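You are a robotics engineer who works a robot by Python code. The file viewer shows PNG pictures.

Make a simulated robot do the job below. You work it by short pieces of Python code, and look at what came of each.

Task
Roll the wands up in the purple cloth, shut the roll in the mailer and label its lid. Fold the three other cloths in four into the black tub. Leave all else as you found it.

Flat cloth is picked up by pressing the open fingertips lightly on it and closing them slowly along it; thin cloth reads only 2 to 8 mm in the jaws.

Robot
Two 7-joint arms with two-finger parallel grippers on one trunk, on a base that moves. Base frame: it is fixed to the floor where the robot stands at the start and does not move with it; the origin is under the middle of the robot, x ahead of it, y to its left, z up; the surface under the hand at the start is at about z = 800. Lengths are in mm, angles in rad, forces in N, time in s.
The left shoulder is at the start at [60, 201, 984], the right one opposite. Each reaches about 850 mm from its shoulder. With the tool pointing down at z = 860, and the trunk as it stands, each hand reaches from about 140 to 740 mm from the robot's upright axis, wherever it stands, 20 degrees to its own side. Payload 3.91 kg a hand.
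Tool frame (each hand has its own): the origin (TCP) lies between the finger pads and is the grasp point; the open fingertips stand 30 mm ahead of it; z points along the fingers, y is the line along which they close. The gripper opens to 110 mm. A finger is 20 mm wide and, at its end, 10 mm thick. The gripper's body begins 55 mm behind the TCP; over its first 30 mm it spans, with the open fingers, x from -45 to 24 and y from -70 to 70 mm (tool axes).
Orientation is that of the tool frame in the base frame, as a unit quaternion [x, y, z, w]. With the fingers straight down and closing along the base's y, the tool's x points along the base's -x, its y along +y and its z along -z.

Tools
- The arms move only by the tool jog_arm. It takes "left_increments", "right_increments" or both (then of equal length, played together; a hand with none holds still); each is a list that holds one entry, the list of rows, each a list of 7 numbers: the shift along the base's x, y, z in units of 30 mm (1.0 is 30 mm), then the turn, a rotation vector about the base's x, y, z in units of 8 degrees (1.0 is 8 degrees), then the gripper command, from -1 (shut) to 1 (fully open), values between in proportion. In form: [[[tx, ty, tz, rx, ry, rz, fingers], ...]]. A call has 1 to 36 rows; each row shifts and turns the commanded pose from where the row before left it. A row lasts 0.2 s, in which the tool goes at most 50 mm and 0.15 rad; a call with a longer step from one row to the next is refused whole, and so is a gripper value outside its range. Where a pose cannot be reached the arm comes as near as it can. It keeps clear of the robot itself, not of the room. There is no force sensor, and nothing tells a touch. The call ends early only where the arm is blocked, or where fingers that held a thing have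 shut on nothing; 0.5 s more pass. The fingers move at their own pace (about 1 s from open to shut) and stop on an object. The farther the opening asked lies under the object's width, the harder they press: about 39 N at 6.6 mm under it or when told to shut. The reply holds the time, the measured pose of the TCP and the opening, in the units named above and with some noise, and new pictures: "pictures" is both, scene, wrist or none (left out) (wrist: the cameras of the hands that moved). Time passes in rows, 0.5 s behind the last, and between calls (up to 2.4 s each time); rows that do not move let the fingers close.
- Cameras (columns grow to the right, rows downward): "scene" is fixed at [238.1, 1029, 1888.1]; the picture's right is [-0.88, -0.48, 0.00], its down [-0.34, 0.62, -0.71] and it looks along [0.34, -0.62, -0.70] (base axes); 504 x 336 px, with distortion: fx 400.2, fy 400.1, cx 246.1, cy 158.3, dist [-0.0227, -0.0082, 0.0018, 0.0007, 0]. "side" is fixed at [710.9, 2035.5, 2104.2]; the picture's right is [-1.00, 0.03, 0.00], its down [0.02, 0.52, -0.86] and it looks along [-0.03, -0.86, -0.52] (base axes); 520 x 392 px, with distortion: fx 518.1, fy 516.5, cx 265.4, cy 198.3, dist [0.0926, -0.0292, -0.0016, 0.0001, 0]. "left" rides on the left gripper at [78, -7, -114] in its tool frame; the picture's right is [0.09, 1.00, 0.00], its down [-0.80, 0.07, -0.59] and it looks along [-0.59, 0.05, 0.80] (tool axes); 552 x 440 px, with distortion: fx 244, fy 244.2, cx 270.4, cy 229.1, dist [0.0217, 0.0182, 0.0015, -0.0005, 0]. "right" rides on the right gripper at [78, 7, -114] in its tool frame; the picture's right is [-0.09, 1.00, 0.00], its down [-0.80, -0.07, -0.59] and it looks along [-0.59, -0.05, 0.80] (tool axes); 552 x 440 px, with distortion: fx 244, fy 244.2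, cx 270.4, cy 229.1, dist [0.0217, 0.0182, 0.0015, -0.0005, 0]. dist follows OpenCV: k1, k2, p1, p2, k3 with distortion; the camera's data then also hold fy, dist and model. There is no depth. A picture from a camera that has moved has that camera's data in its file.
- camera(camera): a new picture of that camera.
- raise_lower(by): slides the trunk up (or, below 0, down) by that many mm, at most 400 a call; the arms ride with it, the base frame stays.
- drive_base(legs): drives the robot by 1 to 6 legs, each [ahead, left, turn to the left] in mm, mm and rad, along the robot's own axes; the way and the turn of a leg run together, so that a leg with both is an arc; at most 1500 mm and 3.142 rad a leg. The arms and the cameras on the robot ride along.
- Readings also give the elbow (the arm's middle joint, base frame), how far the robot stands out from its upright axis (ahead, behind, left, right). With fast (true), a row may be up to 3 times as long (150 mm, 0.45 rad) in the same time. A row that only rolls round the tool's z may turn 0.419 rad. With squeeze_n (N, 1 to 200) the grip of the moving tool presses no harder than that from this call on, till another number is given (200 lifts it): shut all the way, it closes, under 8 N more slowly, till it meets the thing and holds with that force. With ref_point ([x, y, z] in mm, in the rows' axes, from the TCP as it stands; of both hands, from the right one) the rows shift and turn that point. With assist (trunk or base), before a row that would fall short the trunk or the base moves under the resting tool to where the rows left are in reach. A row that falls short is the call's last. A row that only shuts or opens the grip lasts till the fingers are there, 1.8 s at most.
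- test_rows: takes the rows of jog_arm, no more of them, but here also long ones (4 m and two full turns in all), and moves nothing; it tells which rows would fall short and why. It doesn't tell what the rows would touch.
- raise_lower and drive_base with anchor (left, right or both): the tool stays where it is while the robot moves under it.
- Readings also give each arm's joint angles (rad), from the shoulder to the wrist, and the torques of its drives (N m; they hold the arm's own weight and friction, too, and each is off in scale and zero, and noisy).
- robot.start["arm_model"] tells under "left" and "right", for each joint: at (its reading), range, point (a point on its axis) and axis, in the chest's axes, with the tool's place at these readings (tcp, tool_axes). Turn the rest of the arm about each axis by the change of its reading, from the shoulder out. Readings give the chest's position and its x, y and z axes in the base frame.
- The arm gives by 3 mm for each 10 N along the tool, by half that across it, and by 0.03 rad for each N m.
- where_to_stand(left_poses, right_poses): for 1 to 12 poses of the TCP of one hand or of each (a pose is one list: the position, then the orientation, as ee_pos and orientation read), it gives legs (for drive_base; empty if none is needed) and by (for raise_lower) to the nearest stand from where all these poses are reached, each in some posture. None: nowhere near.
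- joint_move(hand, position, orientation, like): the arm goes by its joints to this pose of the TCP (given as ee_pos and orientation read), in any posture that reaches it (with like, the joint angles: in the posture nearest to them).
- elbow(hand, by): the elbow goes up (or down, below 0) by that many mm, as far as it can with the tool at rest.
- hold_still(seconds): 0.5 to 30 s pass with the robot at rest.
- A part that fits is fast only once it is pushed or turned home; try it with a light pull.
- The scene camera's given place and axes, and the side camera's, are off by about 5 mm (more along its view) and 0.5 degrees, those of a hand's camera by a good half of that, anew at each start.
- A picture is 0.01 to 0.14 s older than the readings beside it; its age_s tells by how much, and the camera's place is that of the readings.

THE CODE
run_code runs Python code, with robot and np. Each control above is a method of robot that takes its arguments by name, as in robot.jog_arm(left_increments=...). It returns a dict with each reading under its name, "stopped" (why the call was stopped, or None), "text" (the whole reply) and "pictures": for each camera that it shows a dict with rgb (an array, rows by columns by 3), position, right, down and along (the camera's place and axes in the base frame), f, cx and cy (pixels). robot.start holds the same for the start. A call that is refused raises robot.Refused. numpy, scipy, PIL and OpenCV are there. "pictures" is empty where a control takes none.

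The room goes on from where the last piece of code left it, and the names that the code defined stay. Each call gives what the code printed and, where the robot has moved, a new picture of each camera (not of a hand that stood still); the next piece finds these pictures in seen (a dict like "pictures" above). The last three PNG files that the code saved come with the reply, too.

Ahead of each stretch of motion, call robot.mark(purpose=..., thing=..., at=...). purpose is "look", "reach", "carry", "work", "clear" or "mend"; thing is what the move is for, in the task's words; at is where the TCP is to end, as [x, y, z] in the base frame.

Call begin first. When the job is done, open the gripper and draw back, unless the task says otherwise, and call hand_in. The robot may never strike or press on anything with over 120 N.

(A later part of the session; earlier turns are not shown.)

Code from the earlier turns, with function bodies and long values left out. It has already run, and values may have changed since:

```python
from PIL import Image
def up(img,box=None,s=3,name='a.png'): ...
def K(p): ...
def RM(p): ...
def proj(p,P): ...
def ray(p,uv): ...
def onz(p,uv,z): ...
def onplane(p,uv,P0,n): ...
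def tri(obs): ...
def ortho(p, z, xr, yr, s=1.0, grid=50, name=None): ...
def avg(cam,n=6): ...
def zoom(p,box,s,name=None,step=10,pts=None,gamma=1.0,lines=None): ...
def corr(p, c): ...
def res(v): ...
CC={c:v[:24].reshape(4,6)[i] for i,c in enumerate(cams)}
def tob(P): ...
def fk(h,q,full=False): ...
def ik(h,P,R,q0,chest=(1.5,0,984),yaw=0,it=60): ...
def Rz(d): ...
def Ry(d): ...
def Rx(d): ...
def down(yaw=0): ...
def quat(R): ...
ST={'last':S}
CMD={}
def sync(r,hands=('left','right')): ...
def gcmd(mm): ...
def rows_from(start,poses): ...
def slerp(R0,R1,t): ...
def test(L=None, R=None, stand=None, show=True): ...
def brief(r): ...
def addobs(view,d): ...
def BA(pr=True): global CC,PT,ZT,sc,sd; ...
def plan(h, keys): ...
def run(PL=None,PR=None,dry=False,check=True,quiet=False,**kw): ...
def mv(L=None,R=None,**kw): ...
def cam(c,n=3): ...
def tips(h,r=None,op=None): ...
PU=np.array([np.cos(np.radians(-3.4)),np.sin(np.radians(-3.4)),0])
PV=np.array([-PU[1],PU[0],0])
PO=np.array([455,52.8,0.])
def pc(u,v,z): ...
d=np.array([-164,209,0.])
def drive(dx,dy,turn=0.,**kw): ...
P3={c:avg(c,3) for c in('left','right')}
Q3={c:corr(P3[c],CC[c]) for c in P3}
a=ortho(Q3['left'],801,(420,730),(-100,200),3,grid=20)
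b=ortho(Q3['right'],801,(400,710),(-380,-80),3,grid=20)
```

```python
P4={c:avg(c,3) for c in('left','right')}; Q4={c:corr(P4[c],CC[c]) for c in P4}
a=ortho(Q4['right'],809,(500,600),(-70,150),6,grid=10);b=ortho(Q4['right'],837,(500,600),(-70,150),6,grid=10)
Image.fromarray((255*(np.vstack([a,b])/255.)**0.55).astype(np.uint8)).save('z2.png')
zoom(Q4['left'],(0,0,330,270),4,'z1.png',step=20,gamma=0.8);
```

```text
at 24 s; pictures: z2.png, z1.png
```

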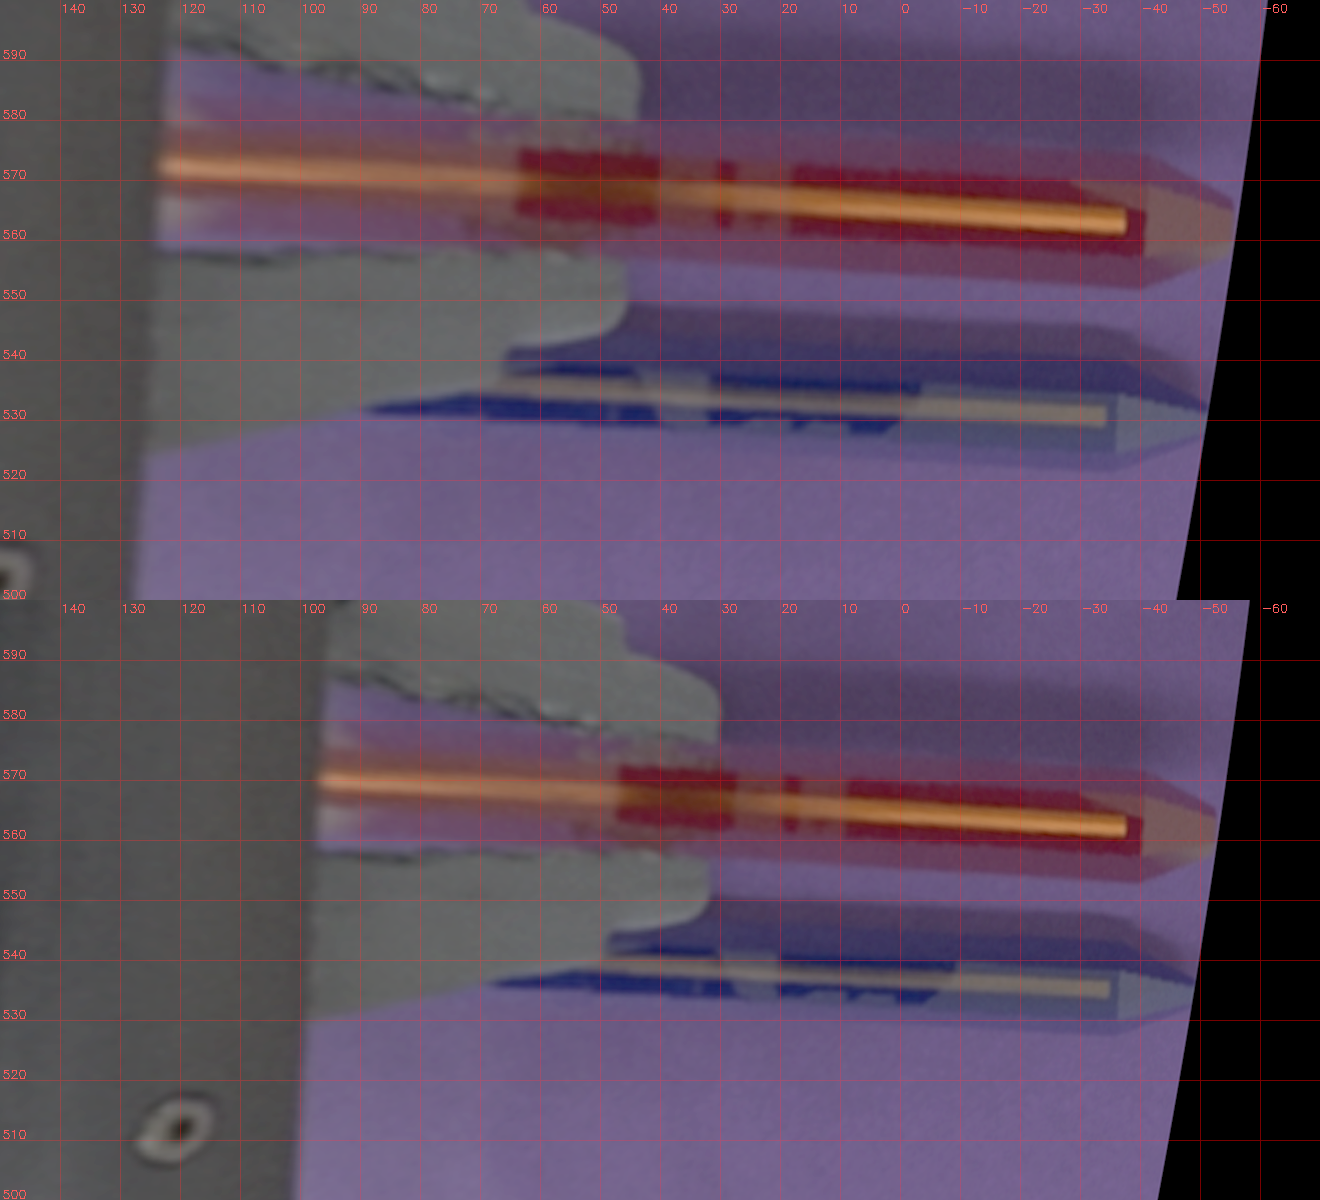

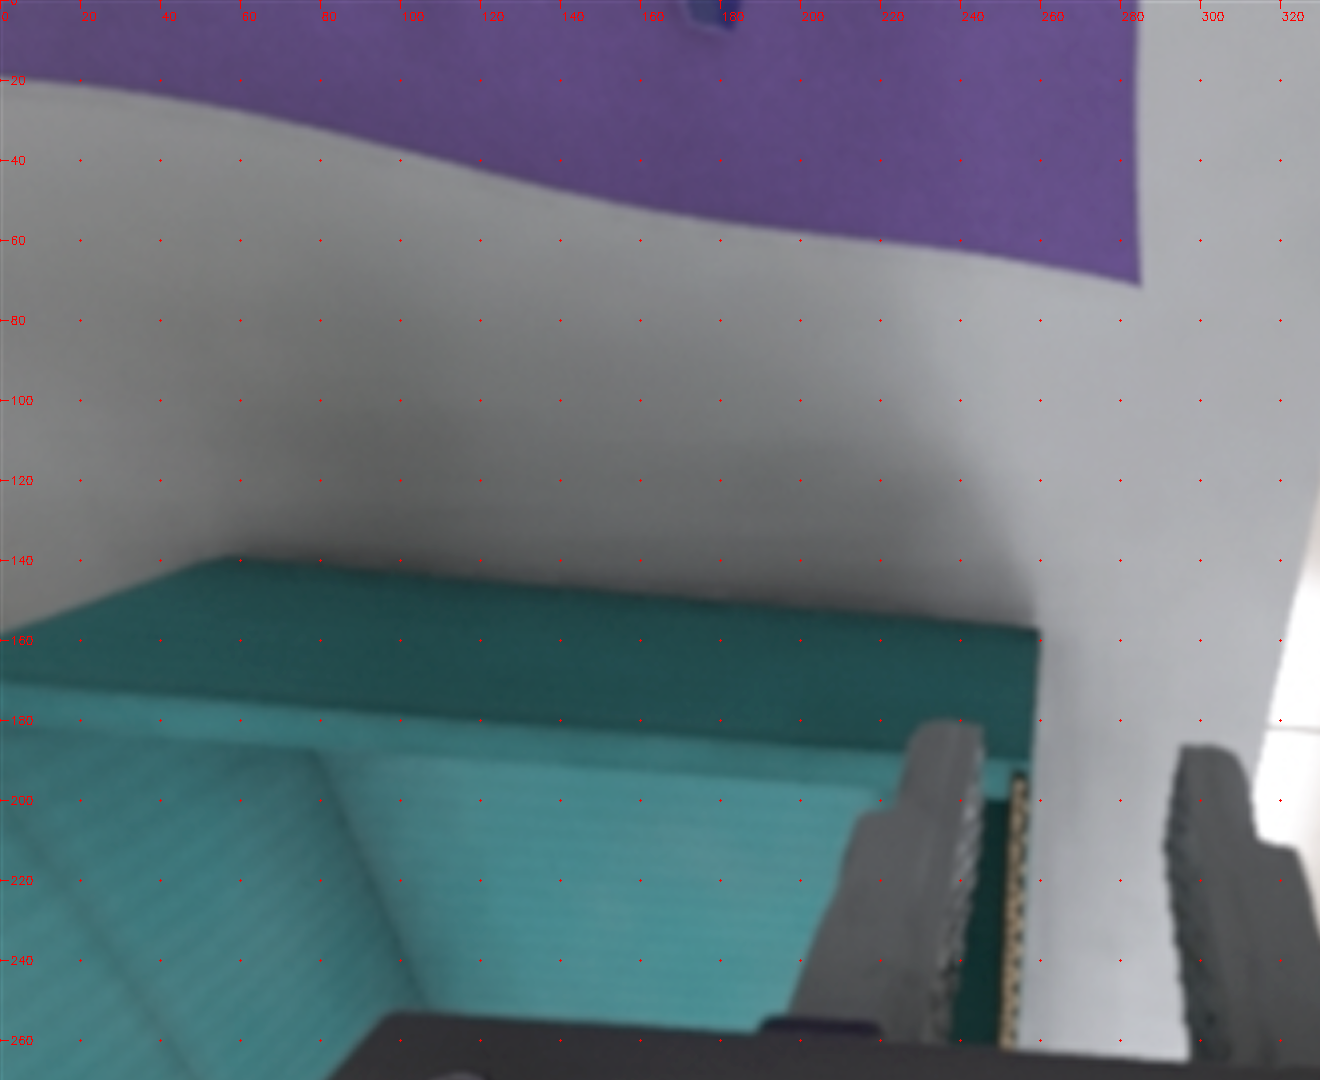

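```python
robot.mark(purpose='carry',thing='wands',at=list(pc(114,-6.5,834)))
r=mv(R=[(4,pc(114,-6.5,834),None,None),(1,None,None,None),(1,None,None,22.5),(2,None,None,22.5)])
robot.mark(purpose='reach',thing='wands',at=[689.6,-663.5,834])
r=mv(R=[(3,pc(114,-8,872),None,22.5),(11,[625,-320,925],down(40),30),(11,[689.6,-663.5,875],down(-9.1),36)])
```

```text
t 25.6 stopped: None
left [470.6, 232.0, 944.8] err [ 0.6 -0.  -0.2] rot err [-0.1 -0.2  0.1] open 30.4 q [-0.14, 0.283, -0.597, 2.203, -0.295, 0.571, 1.325] tq [-2.31, -7.36, 0.83, -3.11, -0.01, -0.06, 0.0] elb [301.0, 199.0, 1413.0]
right [567.9, 39.9, 833.3] err [-0.5  0.3 -0.7] rot err [-0.  0. -0.] open 22.4 q [-0.553, 1.285, 0.215, 1.395, -0.689, 0.82, -0.307] tq [-4.29, -17.06, 2.57, -3.14, 0.12, -0.09, 0.02] elb [484.0, -175.0, 1252.0]
base [148.9, -101.3, 0.004] chest [150.1, -100.2, 1103.1]
t 31.1 stopped: None
left [470.3, 230.3, 945.0] err [ 0.3 -1.7 -0. ] rot err [-0.  -0.2  0.1] open 30.4 q [-0.14, 0.281, -0.597, 2.204, -0.297, 0.571, 1.325] tq [-2.33, -6.89, 0.65, -3.3, 0.05, 0.01, 0.03] elb [301.0, 199.0, 1412.0]
right [689.2, -664.3, 874.1] err [-0.4 -0.8 -0.9] rot err [0.  0.1 0.2] open 35.4 q [0.595, 1.023, -0.087, 0.785, -0.227, 1.134, -0.4] tq [-5.24, -19.59, 0.51, -5.46, 0.06, -0.16, 0.03] elb [448.0, -515.0, 1213.0]
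base [148.8, -101.3, 0.004] chest [150.2, -102.2, 1102.6]
at 31 s; pictures: scene, right, side
```

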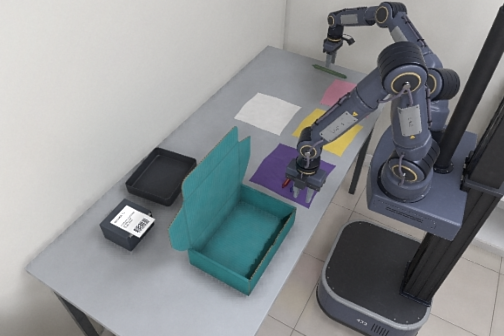

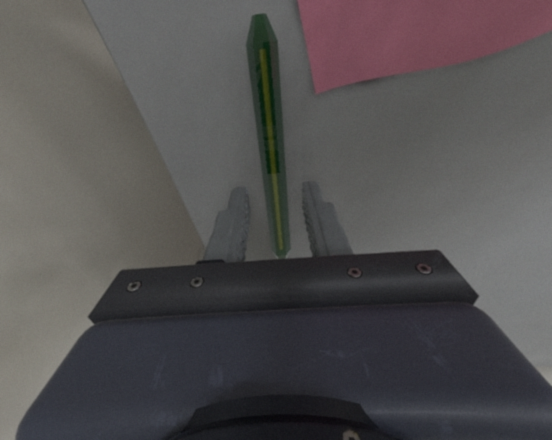

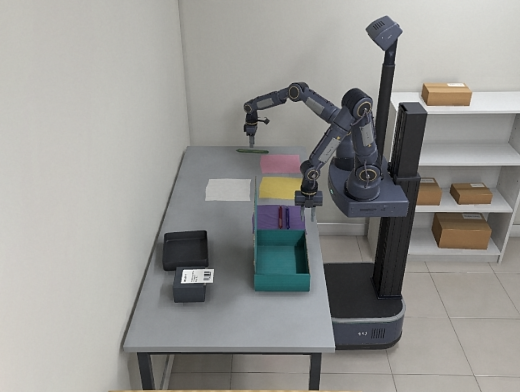

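```python
P5={c:avg(c,3) for c in('right',)}
r=mv(R=[(4,[689.6,-663.3,834.8],None,30),(1,None,None,0),(3,None,None,0)])
assert 14<r['right_opening']<20
robot.mark(purpose='carry',thing='wands',at=list(pc(98,-7,846)))
r=mv(R=[(4,[685,-650,880],None,None),(10,[620,-320,915],down(40),None),(11,pc(98,-7,868),down(86.6),None)])
Q=cam('right')
a=ortho(Q,809,(500,600),(-70,150),6,grid=10);b=ortho(Q,842,(500,600),(-70,150),6,grid=10)
Image.fromarray((255*(np.vstack([a,b])/255.)**0.55).astype(np.uint8)).save('z2.png')
```

```text
t 34.0 stopped: None
left [470.3, 230.3, 944.9] err [ 0.3 -1.7 -0.1] rot err [-0.  -0.2  0.1] open 30.4 q [-0.14, 0.281, -0.597, 2.204, -0.297, 0.571, 1.325] tq [-2.2, -7.23, 0.74, -3.24, 0.03, -0.03, 0.02] elb [301.0, 199.0, 1412.0]
right [689.4, -664.0, 834.0] err [-0.2 -0.7 -0.8] rot err [ 0.1 -0.   0.2] open 18.5 q [0.614, 1.096, -0.087, 0.768, -0.225, 1.075, -0.403] tq [-4.38, -19.76, 0.43, -5.04, 0.08, -0.06, 0.01] elb [454.0, -518.0, 1189.0]
base [148.9, -101.3, 0.004] chest [150.2, -102.1, 1102.6]
t 40.1 stopped: None
left [470.3, 231.8, 944.4] err [ 0.3 -0.2 -0.6] rot err [-0.1 -0.2  0.1] open 30.4 q [-0.112, 0.279, -0.564, 2.204, -0.314, 0.571, 1.342] tq [-2.07, -7.23, 0.8, -3.12, 0.01, -0.05, 0.01] elb [300.1, 202.0, 1412.0]
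right [552.1, 39.4, 867.3] err [-0.3 -0.6 -0.7] rot err [-0.  0. -0.] open 18.5 q [-0.569, 1.199, 0.248, 1.464, -0.684, 0.857, -0.272] tq [-3.65, -17.0, 2.39, -3.26, 0.09, -0.2, 0.06] elb [474.1, -185.0, 1277.0]
base [148.9, -101.3, 0.004] chest [150.0, -100.2, 1103.4]
at 40 s; pictures: scene, right, side, z2.png
```

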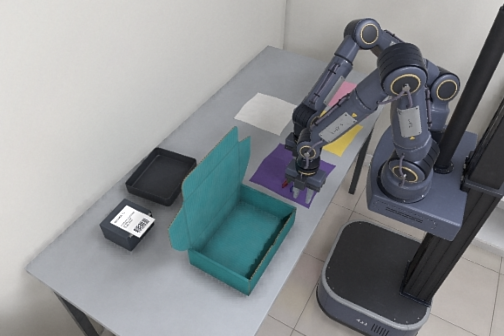

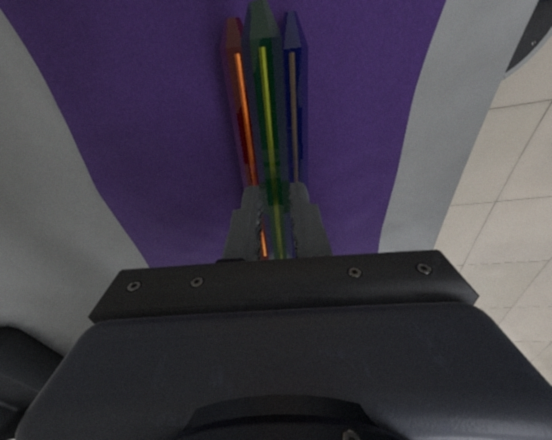

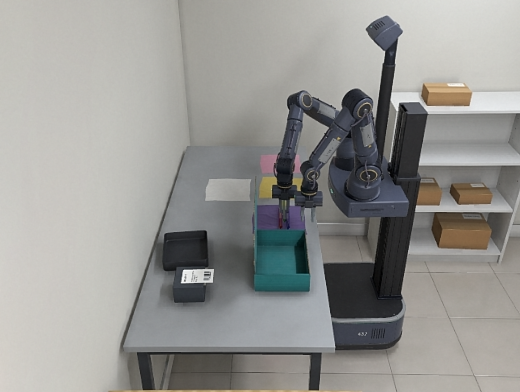

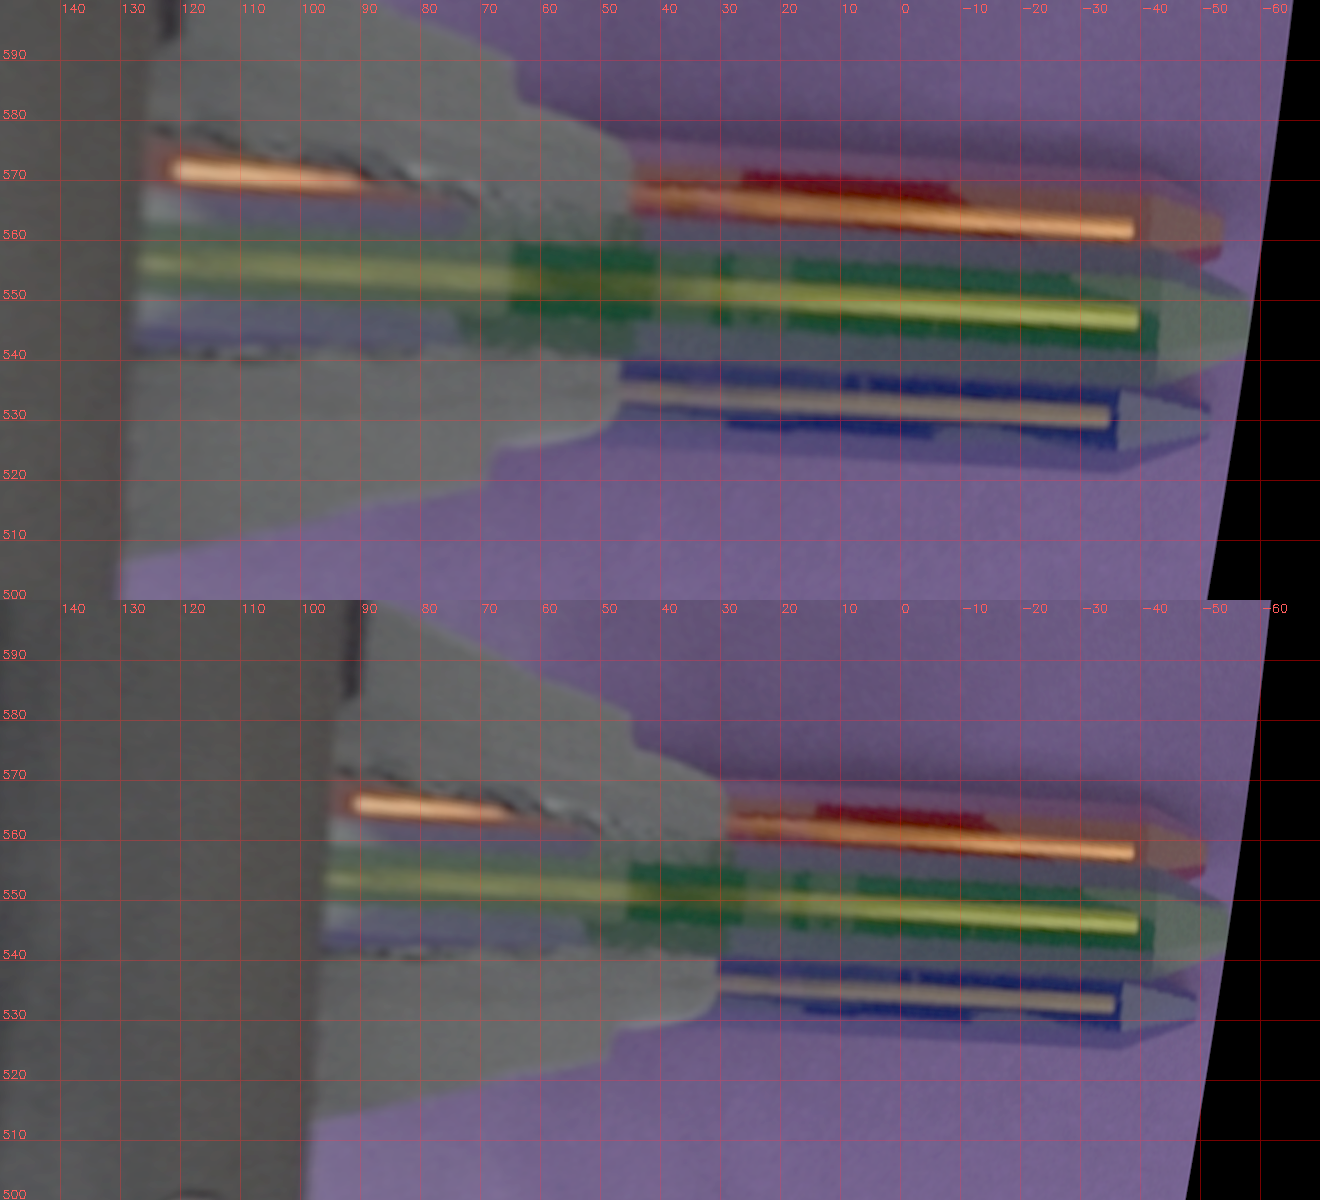

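```python
robot.mark(purpose='carry',thing='wands',at=list(pc(98,-4.5,848)))
r=mv(R=[(4,pc(98,-4.5,848),None,None),(1,None,None,None),(1,None,None,24),(2,None,None,24)])
robot.mark(purpose='reach',thing='purple cloth',at=[466,-38,828])
r=mv(R=[(2,pc(96,-10,866),None,24),(8,[466,-38,862],down(86.6),24)],L=[(3,[472,226,943],None,24),(5,[478,150,910],None,24),(4,[479,132,862],down(86.6),24)])
QL,QR=cam('left'),cam('right')
a=ortho(QL,801,(430,600),(40,190),5,grid=10);b=ortho(QR,801,(430,600),(-130,60),5,grid=10)
Image.fromarray((255*(np.hstack([a,b])/255.)**0.6).astype(np.uint8)).save('z2.png')
```

```text
t 42.2 stopped: None
left [470.3, 231.8, 944.4] err [ 0.3 -0.2 -0.6] rot err [-0.1 -0.2  0.1] open 30.4 q [-0.112, 0.279, -0.564, 2.204, -0.314, 0.571, 1.342] tq [-2.21, -7.53, 0.96, -3.18, 0.01, -0.05, 0.01] elb [300.1, 202.0, 1412.0]
right [552.2, 42.6, 848.0] err [-0.4  0.1  0. ] rot err [-0.  0. -0.] open 23.5 q [-0.572, 1.244, 0.232, 1.445, -0.696, 0.826, -0.264] tq [-3.63, -15.35, 2.49, -2.68, 0.21, 0.01, 0.0] elb [477.0, -177.0, 1265.0]
base [148.9, -101.3, 0.004] chest [149.9, -100.2, 1103.4]
t 45.3 stopped: None
left [479.2, 131.7, 861.7] err [ 0.2 -0.3 -0.3] rot err [-0.2  0.1  0.1] open 23.4 q [-0.265, 0.667, -0.485, 2.274, -0.244, 0.222, 1.628] tq [-3.17, -10.64, 0.23, -1.06, -0.02, -0.04, -0.01] elb [409.0, 140.0, 1372.0]
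right [466.5, -38.2, 861.7] err [ 0.5 -0.2 -0.3] rot err [ 0.   0.2 -0. ] open 23.5 q [-0.616, 1.012, 0.15, 1.934, -0.768, 0.578, -0.072] tq [-3.53, -13.76, 1.95, -1.61, 0.15, -0.2, 0.08] elb [442.0, -208.0, 1329.0]
base [148.9, -101.3, 0.004] chest [150.0, -100.7, 1103.4]
at 45 s; pictures: scene, right, left, side, z2.png
```

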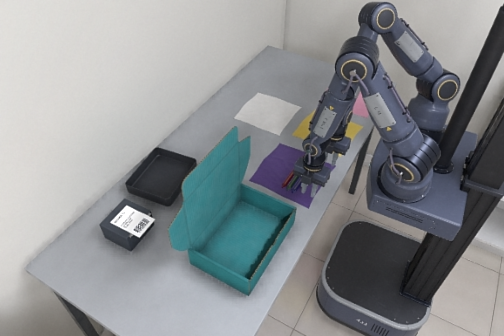

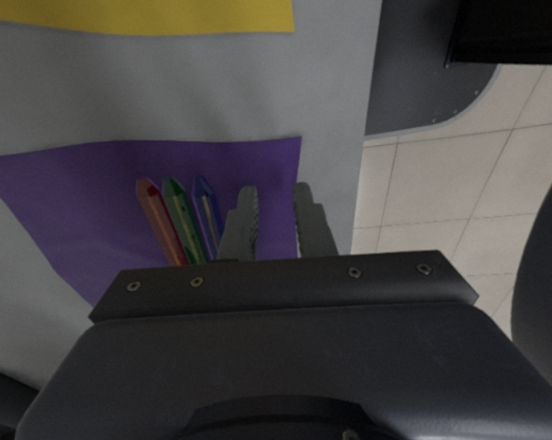

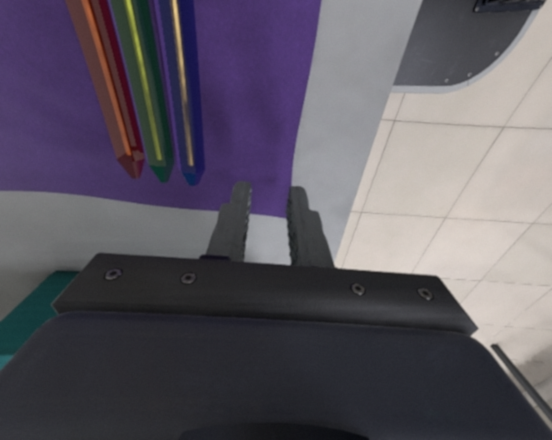

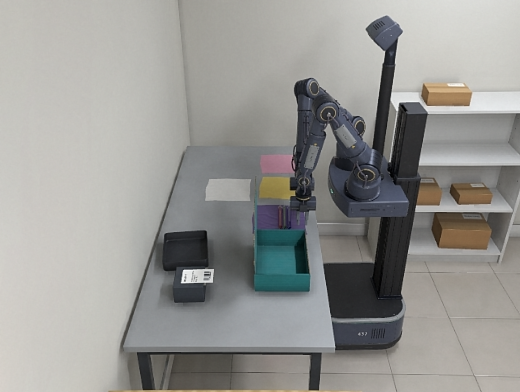

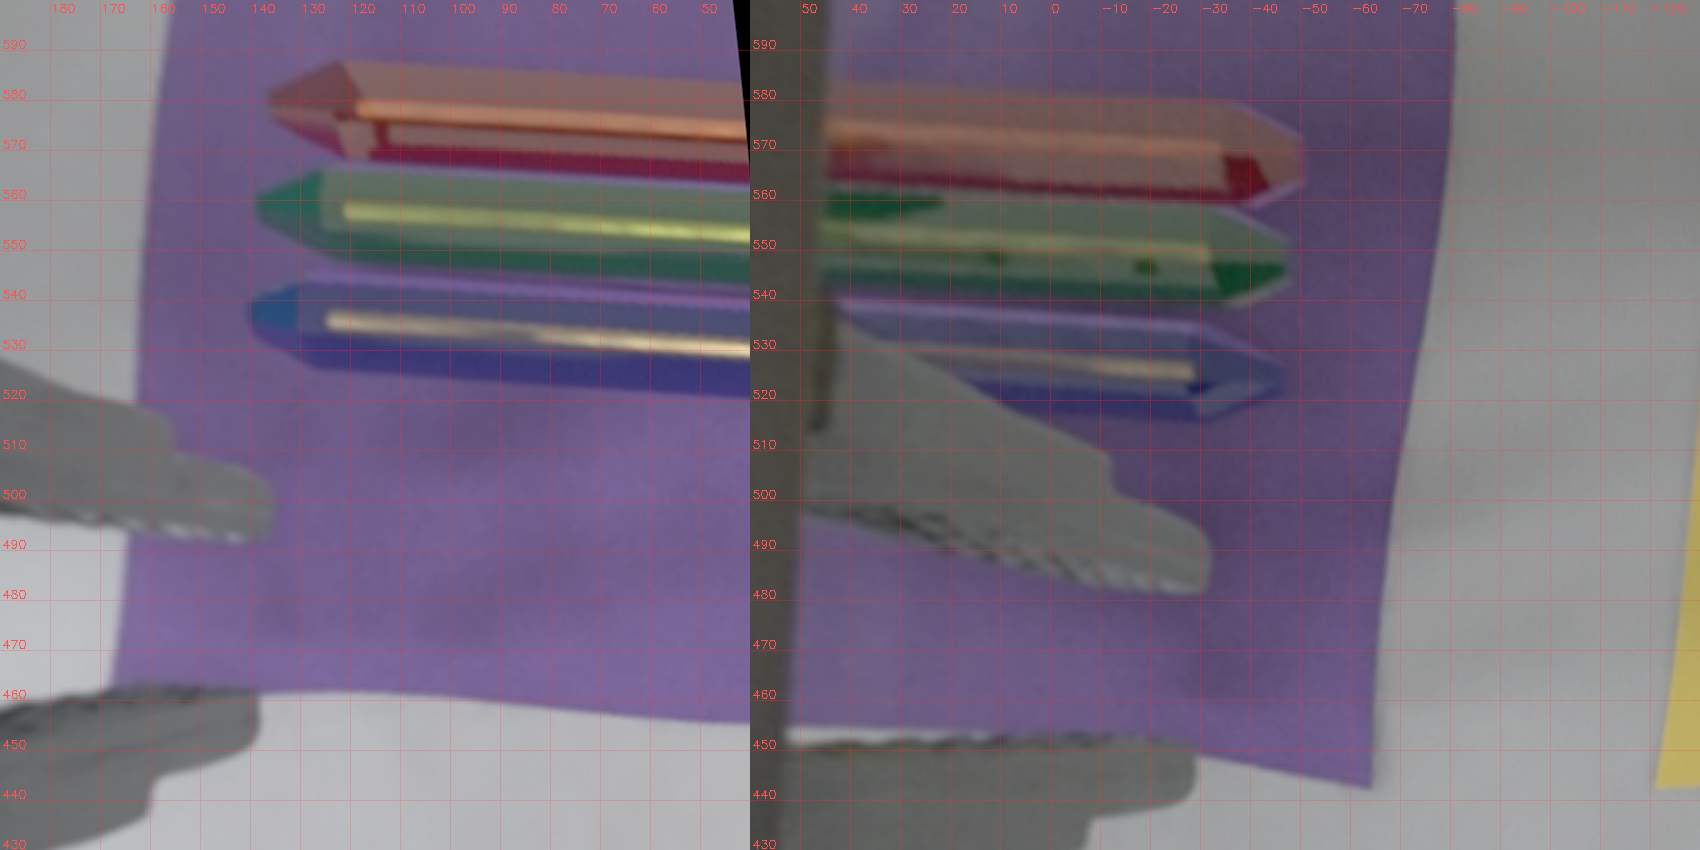

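```python
def tq(n=4):
    rs=[robot.camera(camera='side') for _ in range(n)]
    return rs
robot.mark(purpose='reach',thing='purple cloth',at=[463.5,-38,828])
r=mv(R=[(4,[463.3,-38,833],None,None),(3,[463.3,-38,828],None,None)],L=[(4,[477,132,833],None,None),(3,[477,132,828],None,None)])
QL,QR=cam('left'),cam('right')
a=zoom(QL,(170,100,370,270),4.3,step=20,gamma=0.6);b=zoom(QR,(170,100,370,270),4.3,step=20,gamma=0.5)
Image.fromarray(np.hstack([a,b])).save('z1.png')
```

```text
t 46.9 stopped: None
left [477.5, 131.9, 831.2] err [ 0.5 -0.1  3.2] rot err [-0.2  0.   0.2] open 23.4 q [-0.209, 0.78, -0.461, 2.258, -0.232, 0.115, 1.618] tq [-2.57, -8.05, 0.29, -0.1, 0.07, 0.1, -0.04] elb [440.0, 136.0, 1347.0]
right [462.9, -37.9, 831.5] err [-0.4  0.1  3.5] rot err [ 0.1  0.1 -0. ] open 23.6 q [-0.641, 1.094, 0.096, 1.925, -0.81, 0.494, -0.028] tq [-1.77, -9.95, 0.39, -1.45, -0.03, -0.22, 0.01] elb [449.0, -187.0, 1311.0]
base [148.8, -101.3, 0.004] chest [149.2, -101.0, 1103.8]
at 47 s; pictures: scene, right, left, side, z1.png
```

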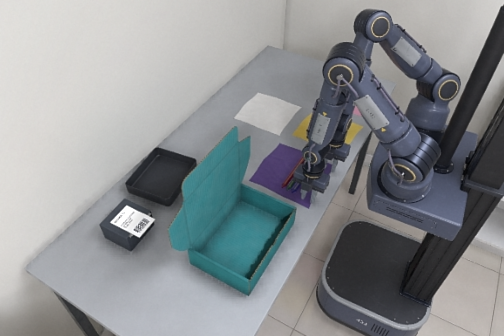

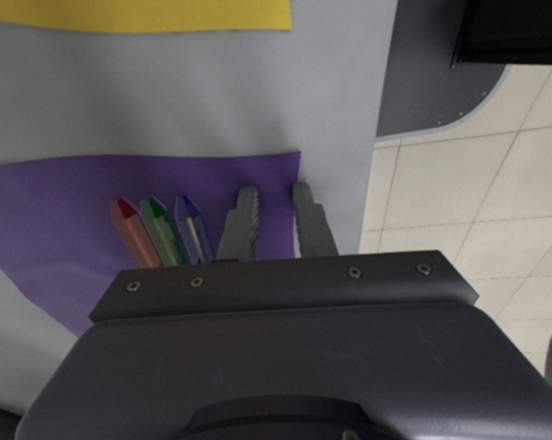

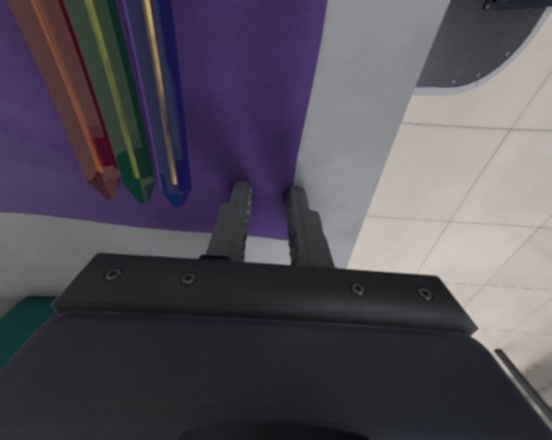

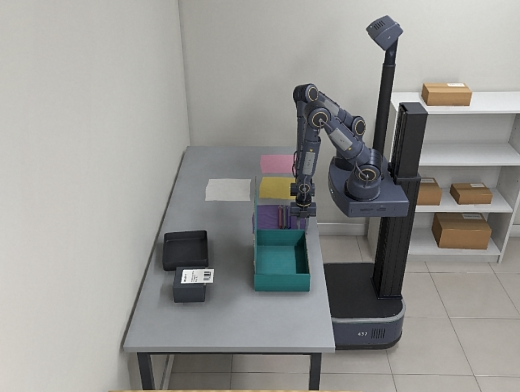

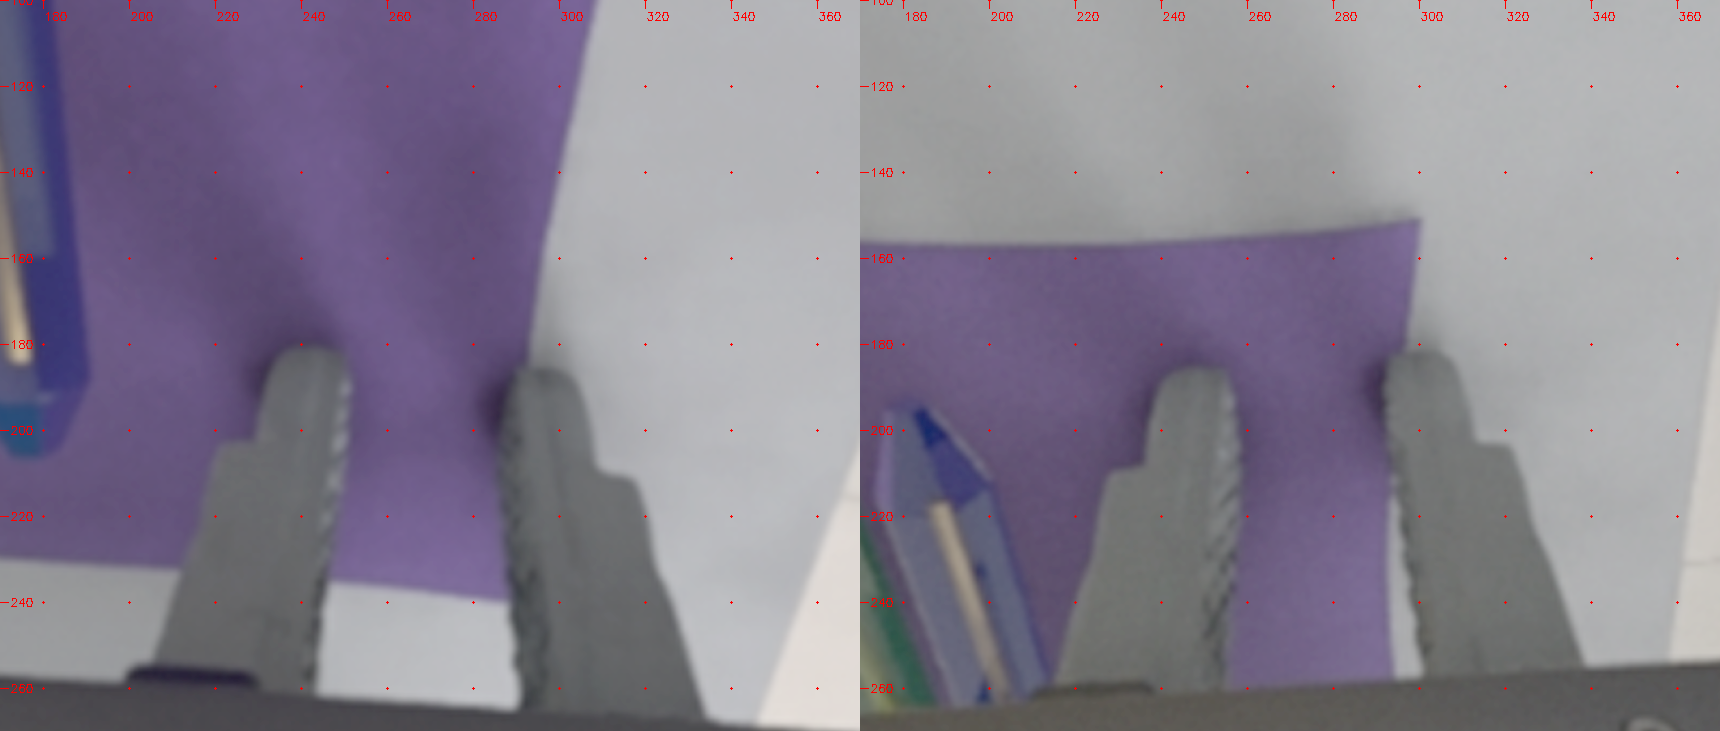

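```python
def pinch_rows(h,z,shift,g0=None,step=4.0,tail=3):
    p,R,g=CMD[h]; g0=g0 or g
    gs=list(np.arange(g0-step,1.5,-step))+[0]
    out=[]; n=len(gs)
    for i in range(n+tail):
        f=np.clip(i/(n-1),0,1)
        P=np.array([p[0],p[1],z])+np.array(shift)*f+np.array([0,0,1e-3*(i%2)])
        out.append((P,R,gs[min(i,n-1)]))
    return out
robot.mark(purpose='reach',thing='purple cloth',at=[471,-38,830])
r=run(pinch_rows('left',829.4,PU*8),pinch_rows('right',829.6,PU*8),squeeze_n=25)
def both(box=(150,80,390,275),s=3.6,name='z1.png',gl=0.6,gr=0.5):
    global QL,QR
    QL,QR=cam('left'),cam('right')
    Image.fromarray(np.hstack([zoom(QL,box,s,step=20,gamma=gl),zoom(QR,box,s,step=20,gamma=gr)])).save(name)
both()
```

```text
t 49.0 stopped: None
left [484.5, 131.2, 831.3] err [-0.5 -0.3  1.9] rot err [-0.1  0.1  0.2] open 1.8 q [-0.211, 0.782, -0.456, 2.236, -0.225, 0.14, 1.62] tq [-2.66, -10.47, 0.06, -1.17, 0.0, -0.37, 0.03] elb [441.0, 136.0, 1346.0]
right [470.6, -38.2, 831.5] err [-0.7  0.3  1.9] rot err [0.  0.3 0.1] open 1.8 q [-0.616, 1.096, 0.108, 1.902, -0.803, 0.517, -0.059] tq [-2.27, -11.63, 0.34, -1.58, -0.1, -0.12, 0.02] elb [453.0, -192.0, 1308.0]
base [148.8, -101.3, 0.004] chest [149.3, -100.9, 1103.4]
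at 49 s; pictures: scene, right, left, side, z1.png
```

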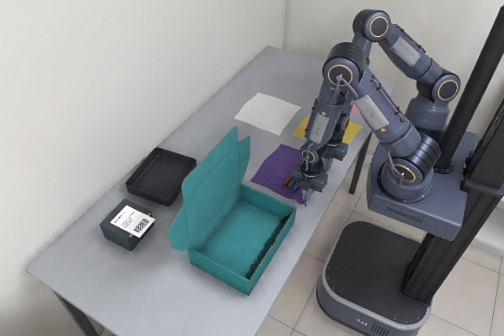

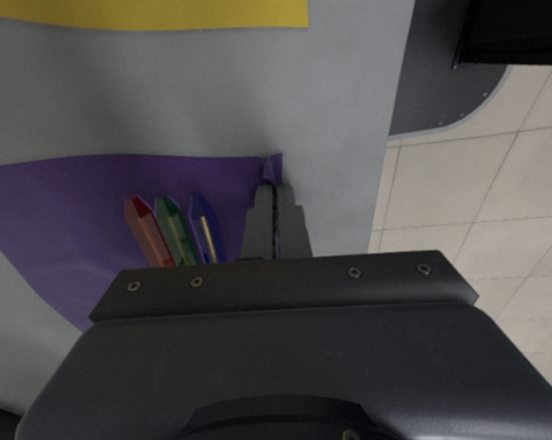

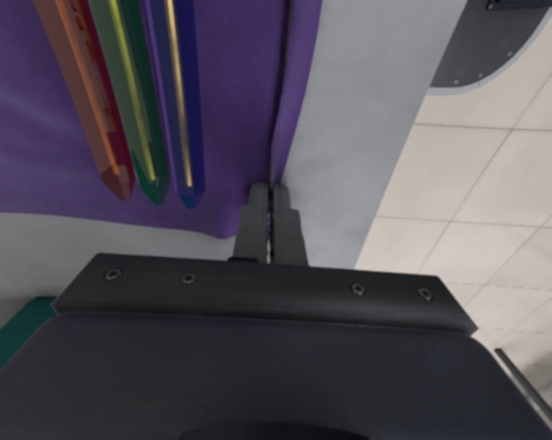

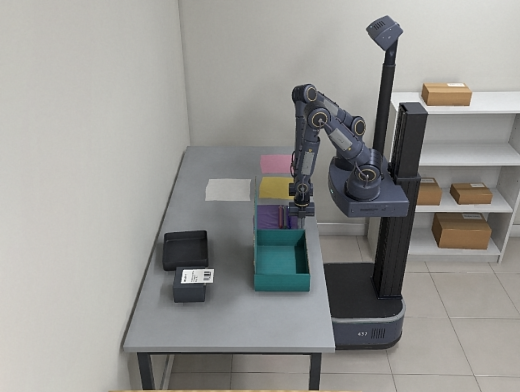

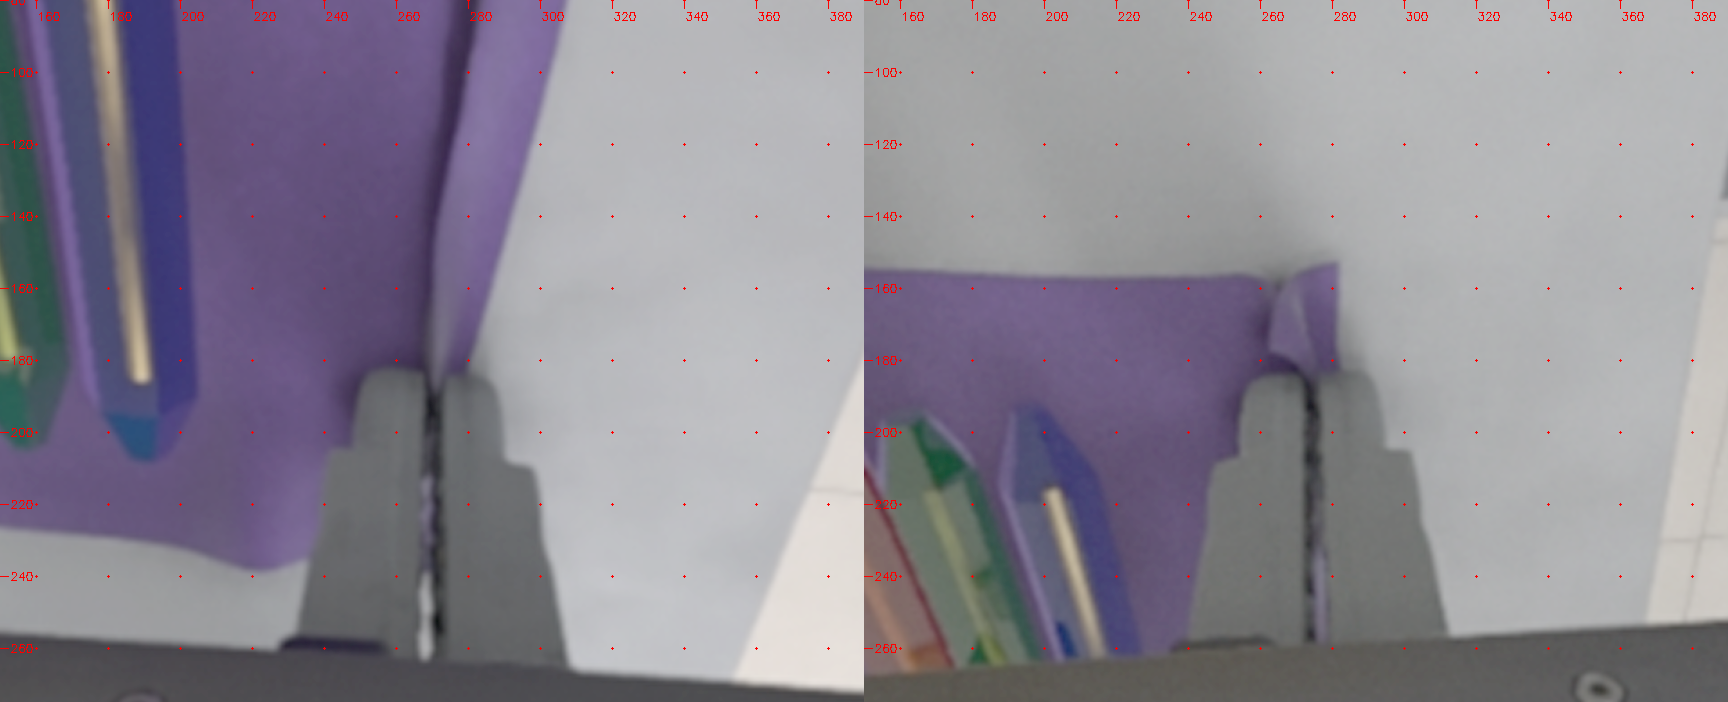

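```python
def tipP(tip,R): return np.array(tip,float)-R[:,2]*30
def tiltR(yaw,t): return Rz(yaw-90)@Ry(t)@down(90)   # t>0: hand leans to +u
def arc(C,pts,yaw=86.6,U=PU,g=None):
    out=[]
    for n,u,z,t in pts:
        R=tiltR(yaw,t); out.append((n,tipP(np.array(C)+U*u+[0,0,z],R),R,g))
    return out
CL=np.array([529,128.6,801.]); CR=np.array([518.7,-41.2,801.])
pts=[(3,-38,19,0),(2,-20,35,3),(2,0,41,7),(2,20,36,12),(3,33,24,15)]
robot.mark(purpose='work',thing='purple cloth',at=list(arc(CR,pts)[-1][1]))
r=mv(L=arc(CL,pts),R=arc(CR,pts))
both(box=(120,40,400,275),s=3.1)
```

```text
t 51.9 stopped: None
left [569.9, 125.1, 853.9] err [ 0.2 -1.1 -0.1] rot err [-0.   0.2  0.1] open 1.8 q [-0.164, 0.873, -0.344, 1.751, -0.164, 0.796, 1.593] tq [-4.25, -14.92, 0.41, -3.02, 0.01, 0.18, 0.09] elb [463.0, 135.0, 1322.0]
right [558.7, -43.9, 854.1] err [-0.7 -0.3  0.1] rot err [-0.  0. -0.] open 1.8 q [-0.29, 1.18, 0.321, 1.492, -0.562, 0.984, -0.557] tq [-4.54, -16.27, 2.81, -2.47, 0.24, -0.03, 0.07] elb [508.0, -263.0, 1255.0]
base [148.9, -101.3, 0.004] chest [150.8, -101.0, 1103.3]
at 52 s; pictures: scene, right, left, side, z1.png
```

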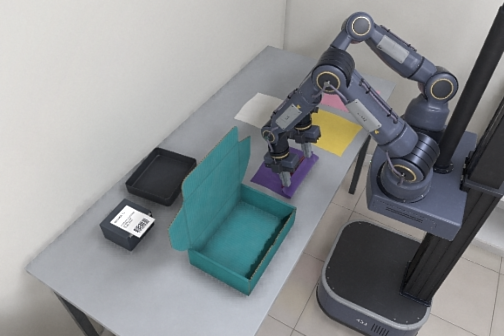

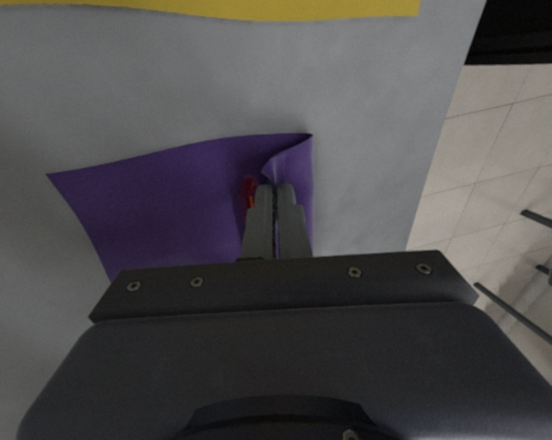

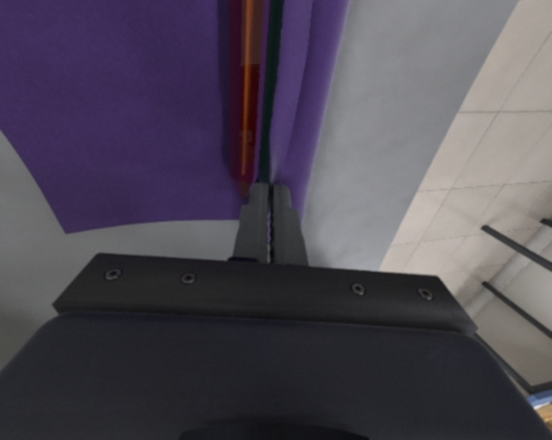

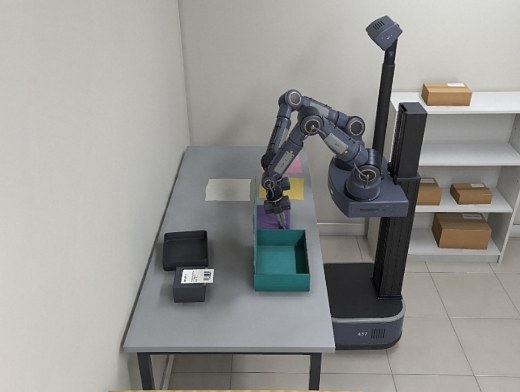

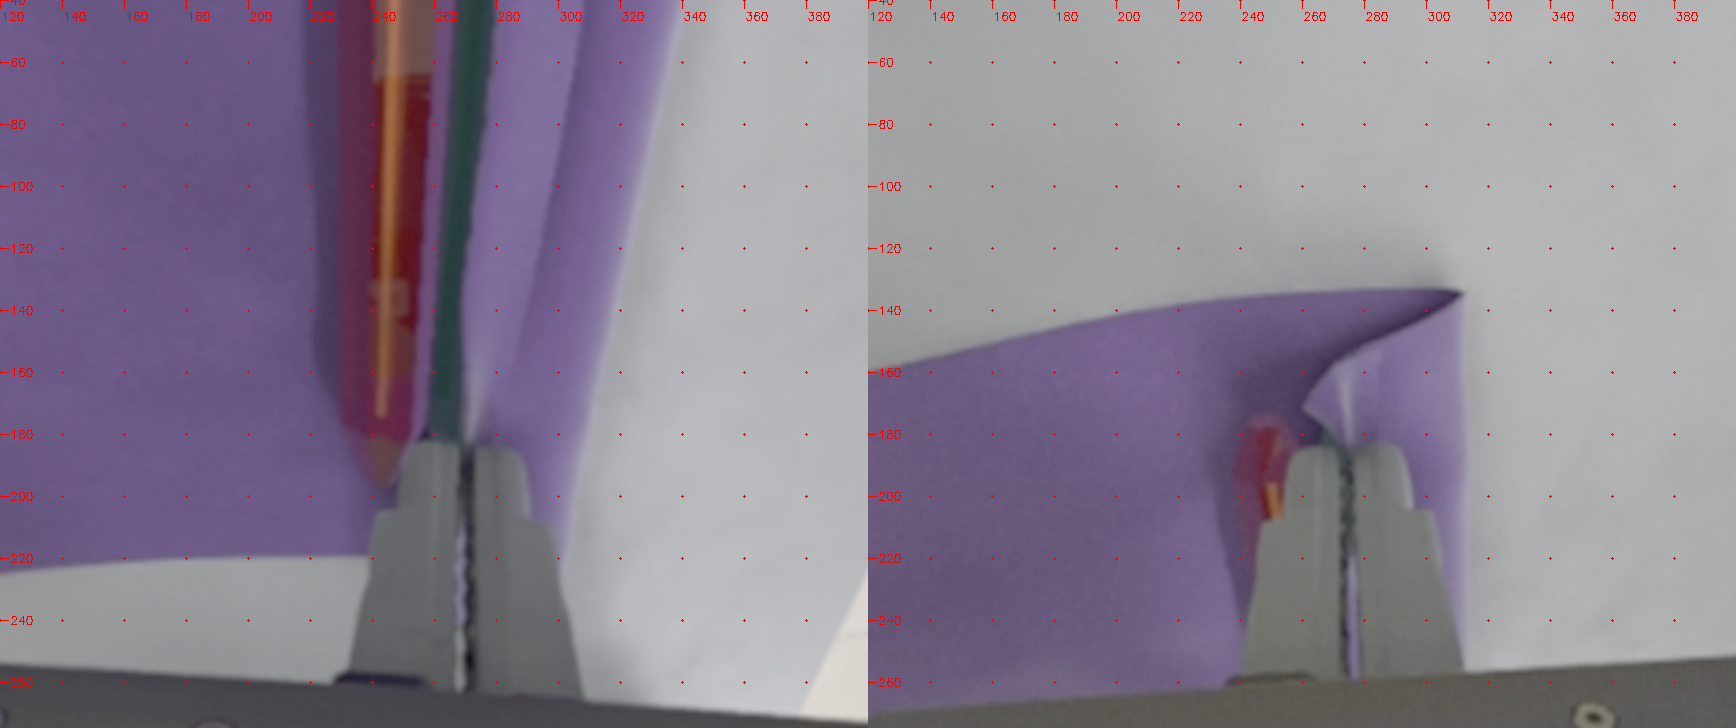

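```python
def oo(z,xr,yrL,yrR,s=4,grid=10,name='z2.png'):
    a=ortho(QL,z,xr,yrL,s,grid=grid);b=ortho(QR,z,xr,yrR,s,grid=grid)
    Image.fromarray((255*(np.hstack([a,b])/255.)**0.6).astype(np.uint8)).save(name)
oo(801,(490,730),(20,190),(-140,60),name='z1.png')
oo(809,(490,630),(20,190),(-140,60),name='z2.png')
Qs=cam('scene'); zoom(Qs,(220,100,360,220),9,'z3.png',gamma=0.8);
```

```text
at 52 s; pictures: z1.png, z2.png, z3.png
```

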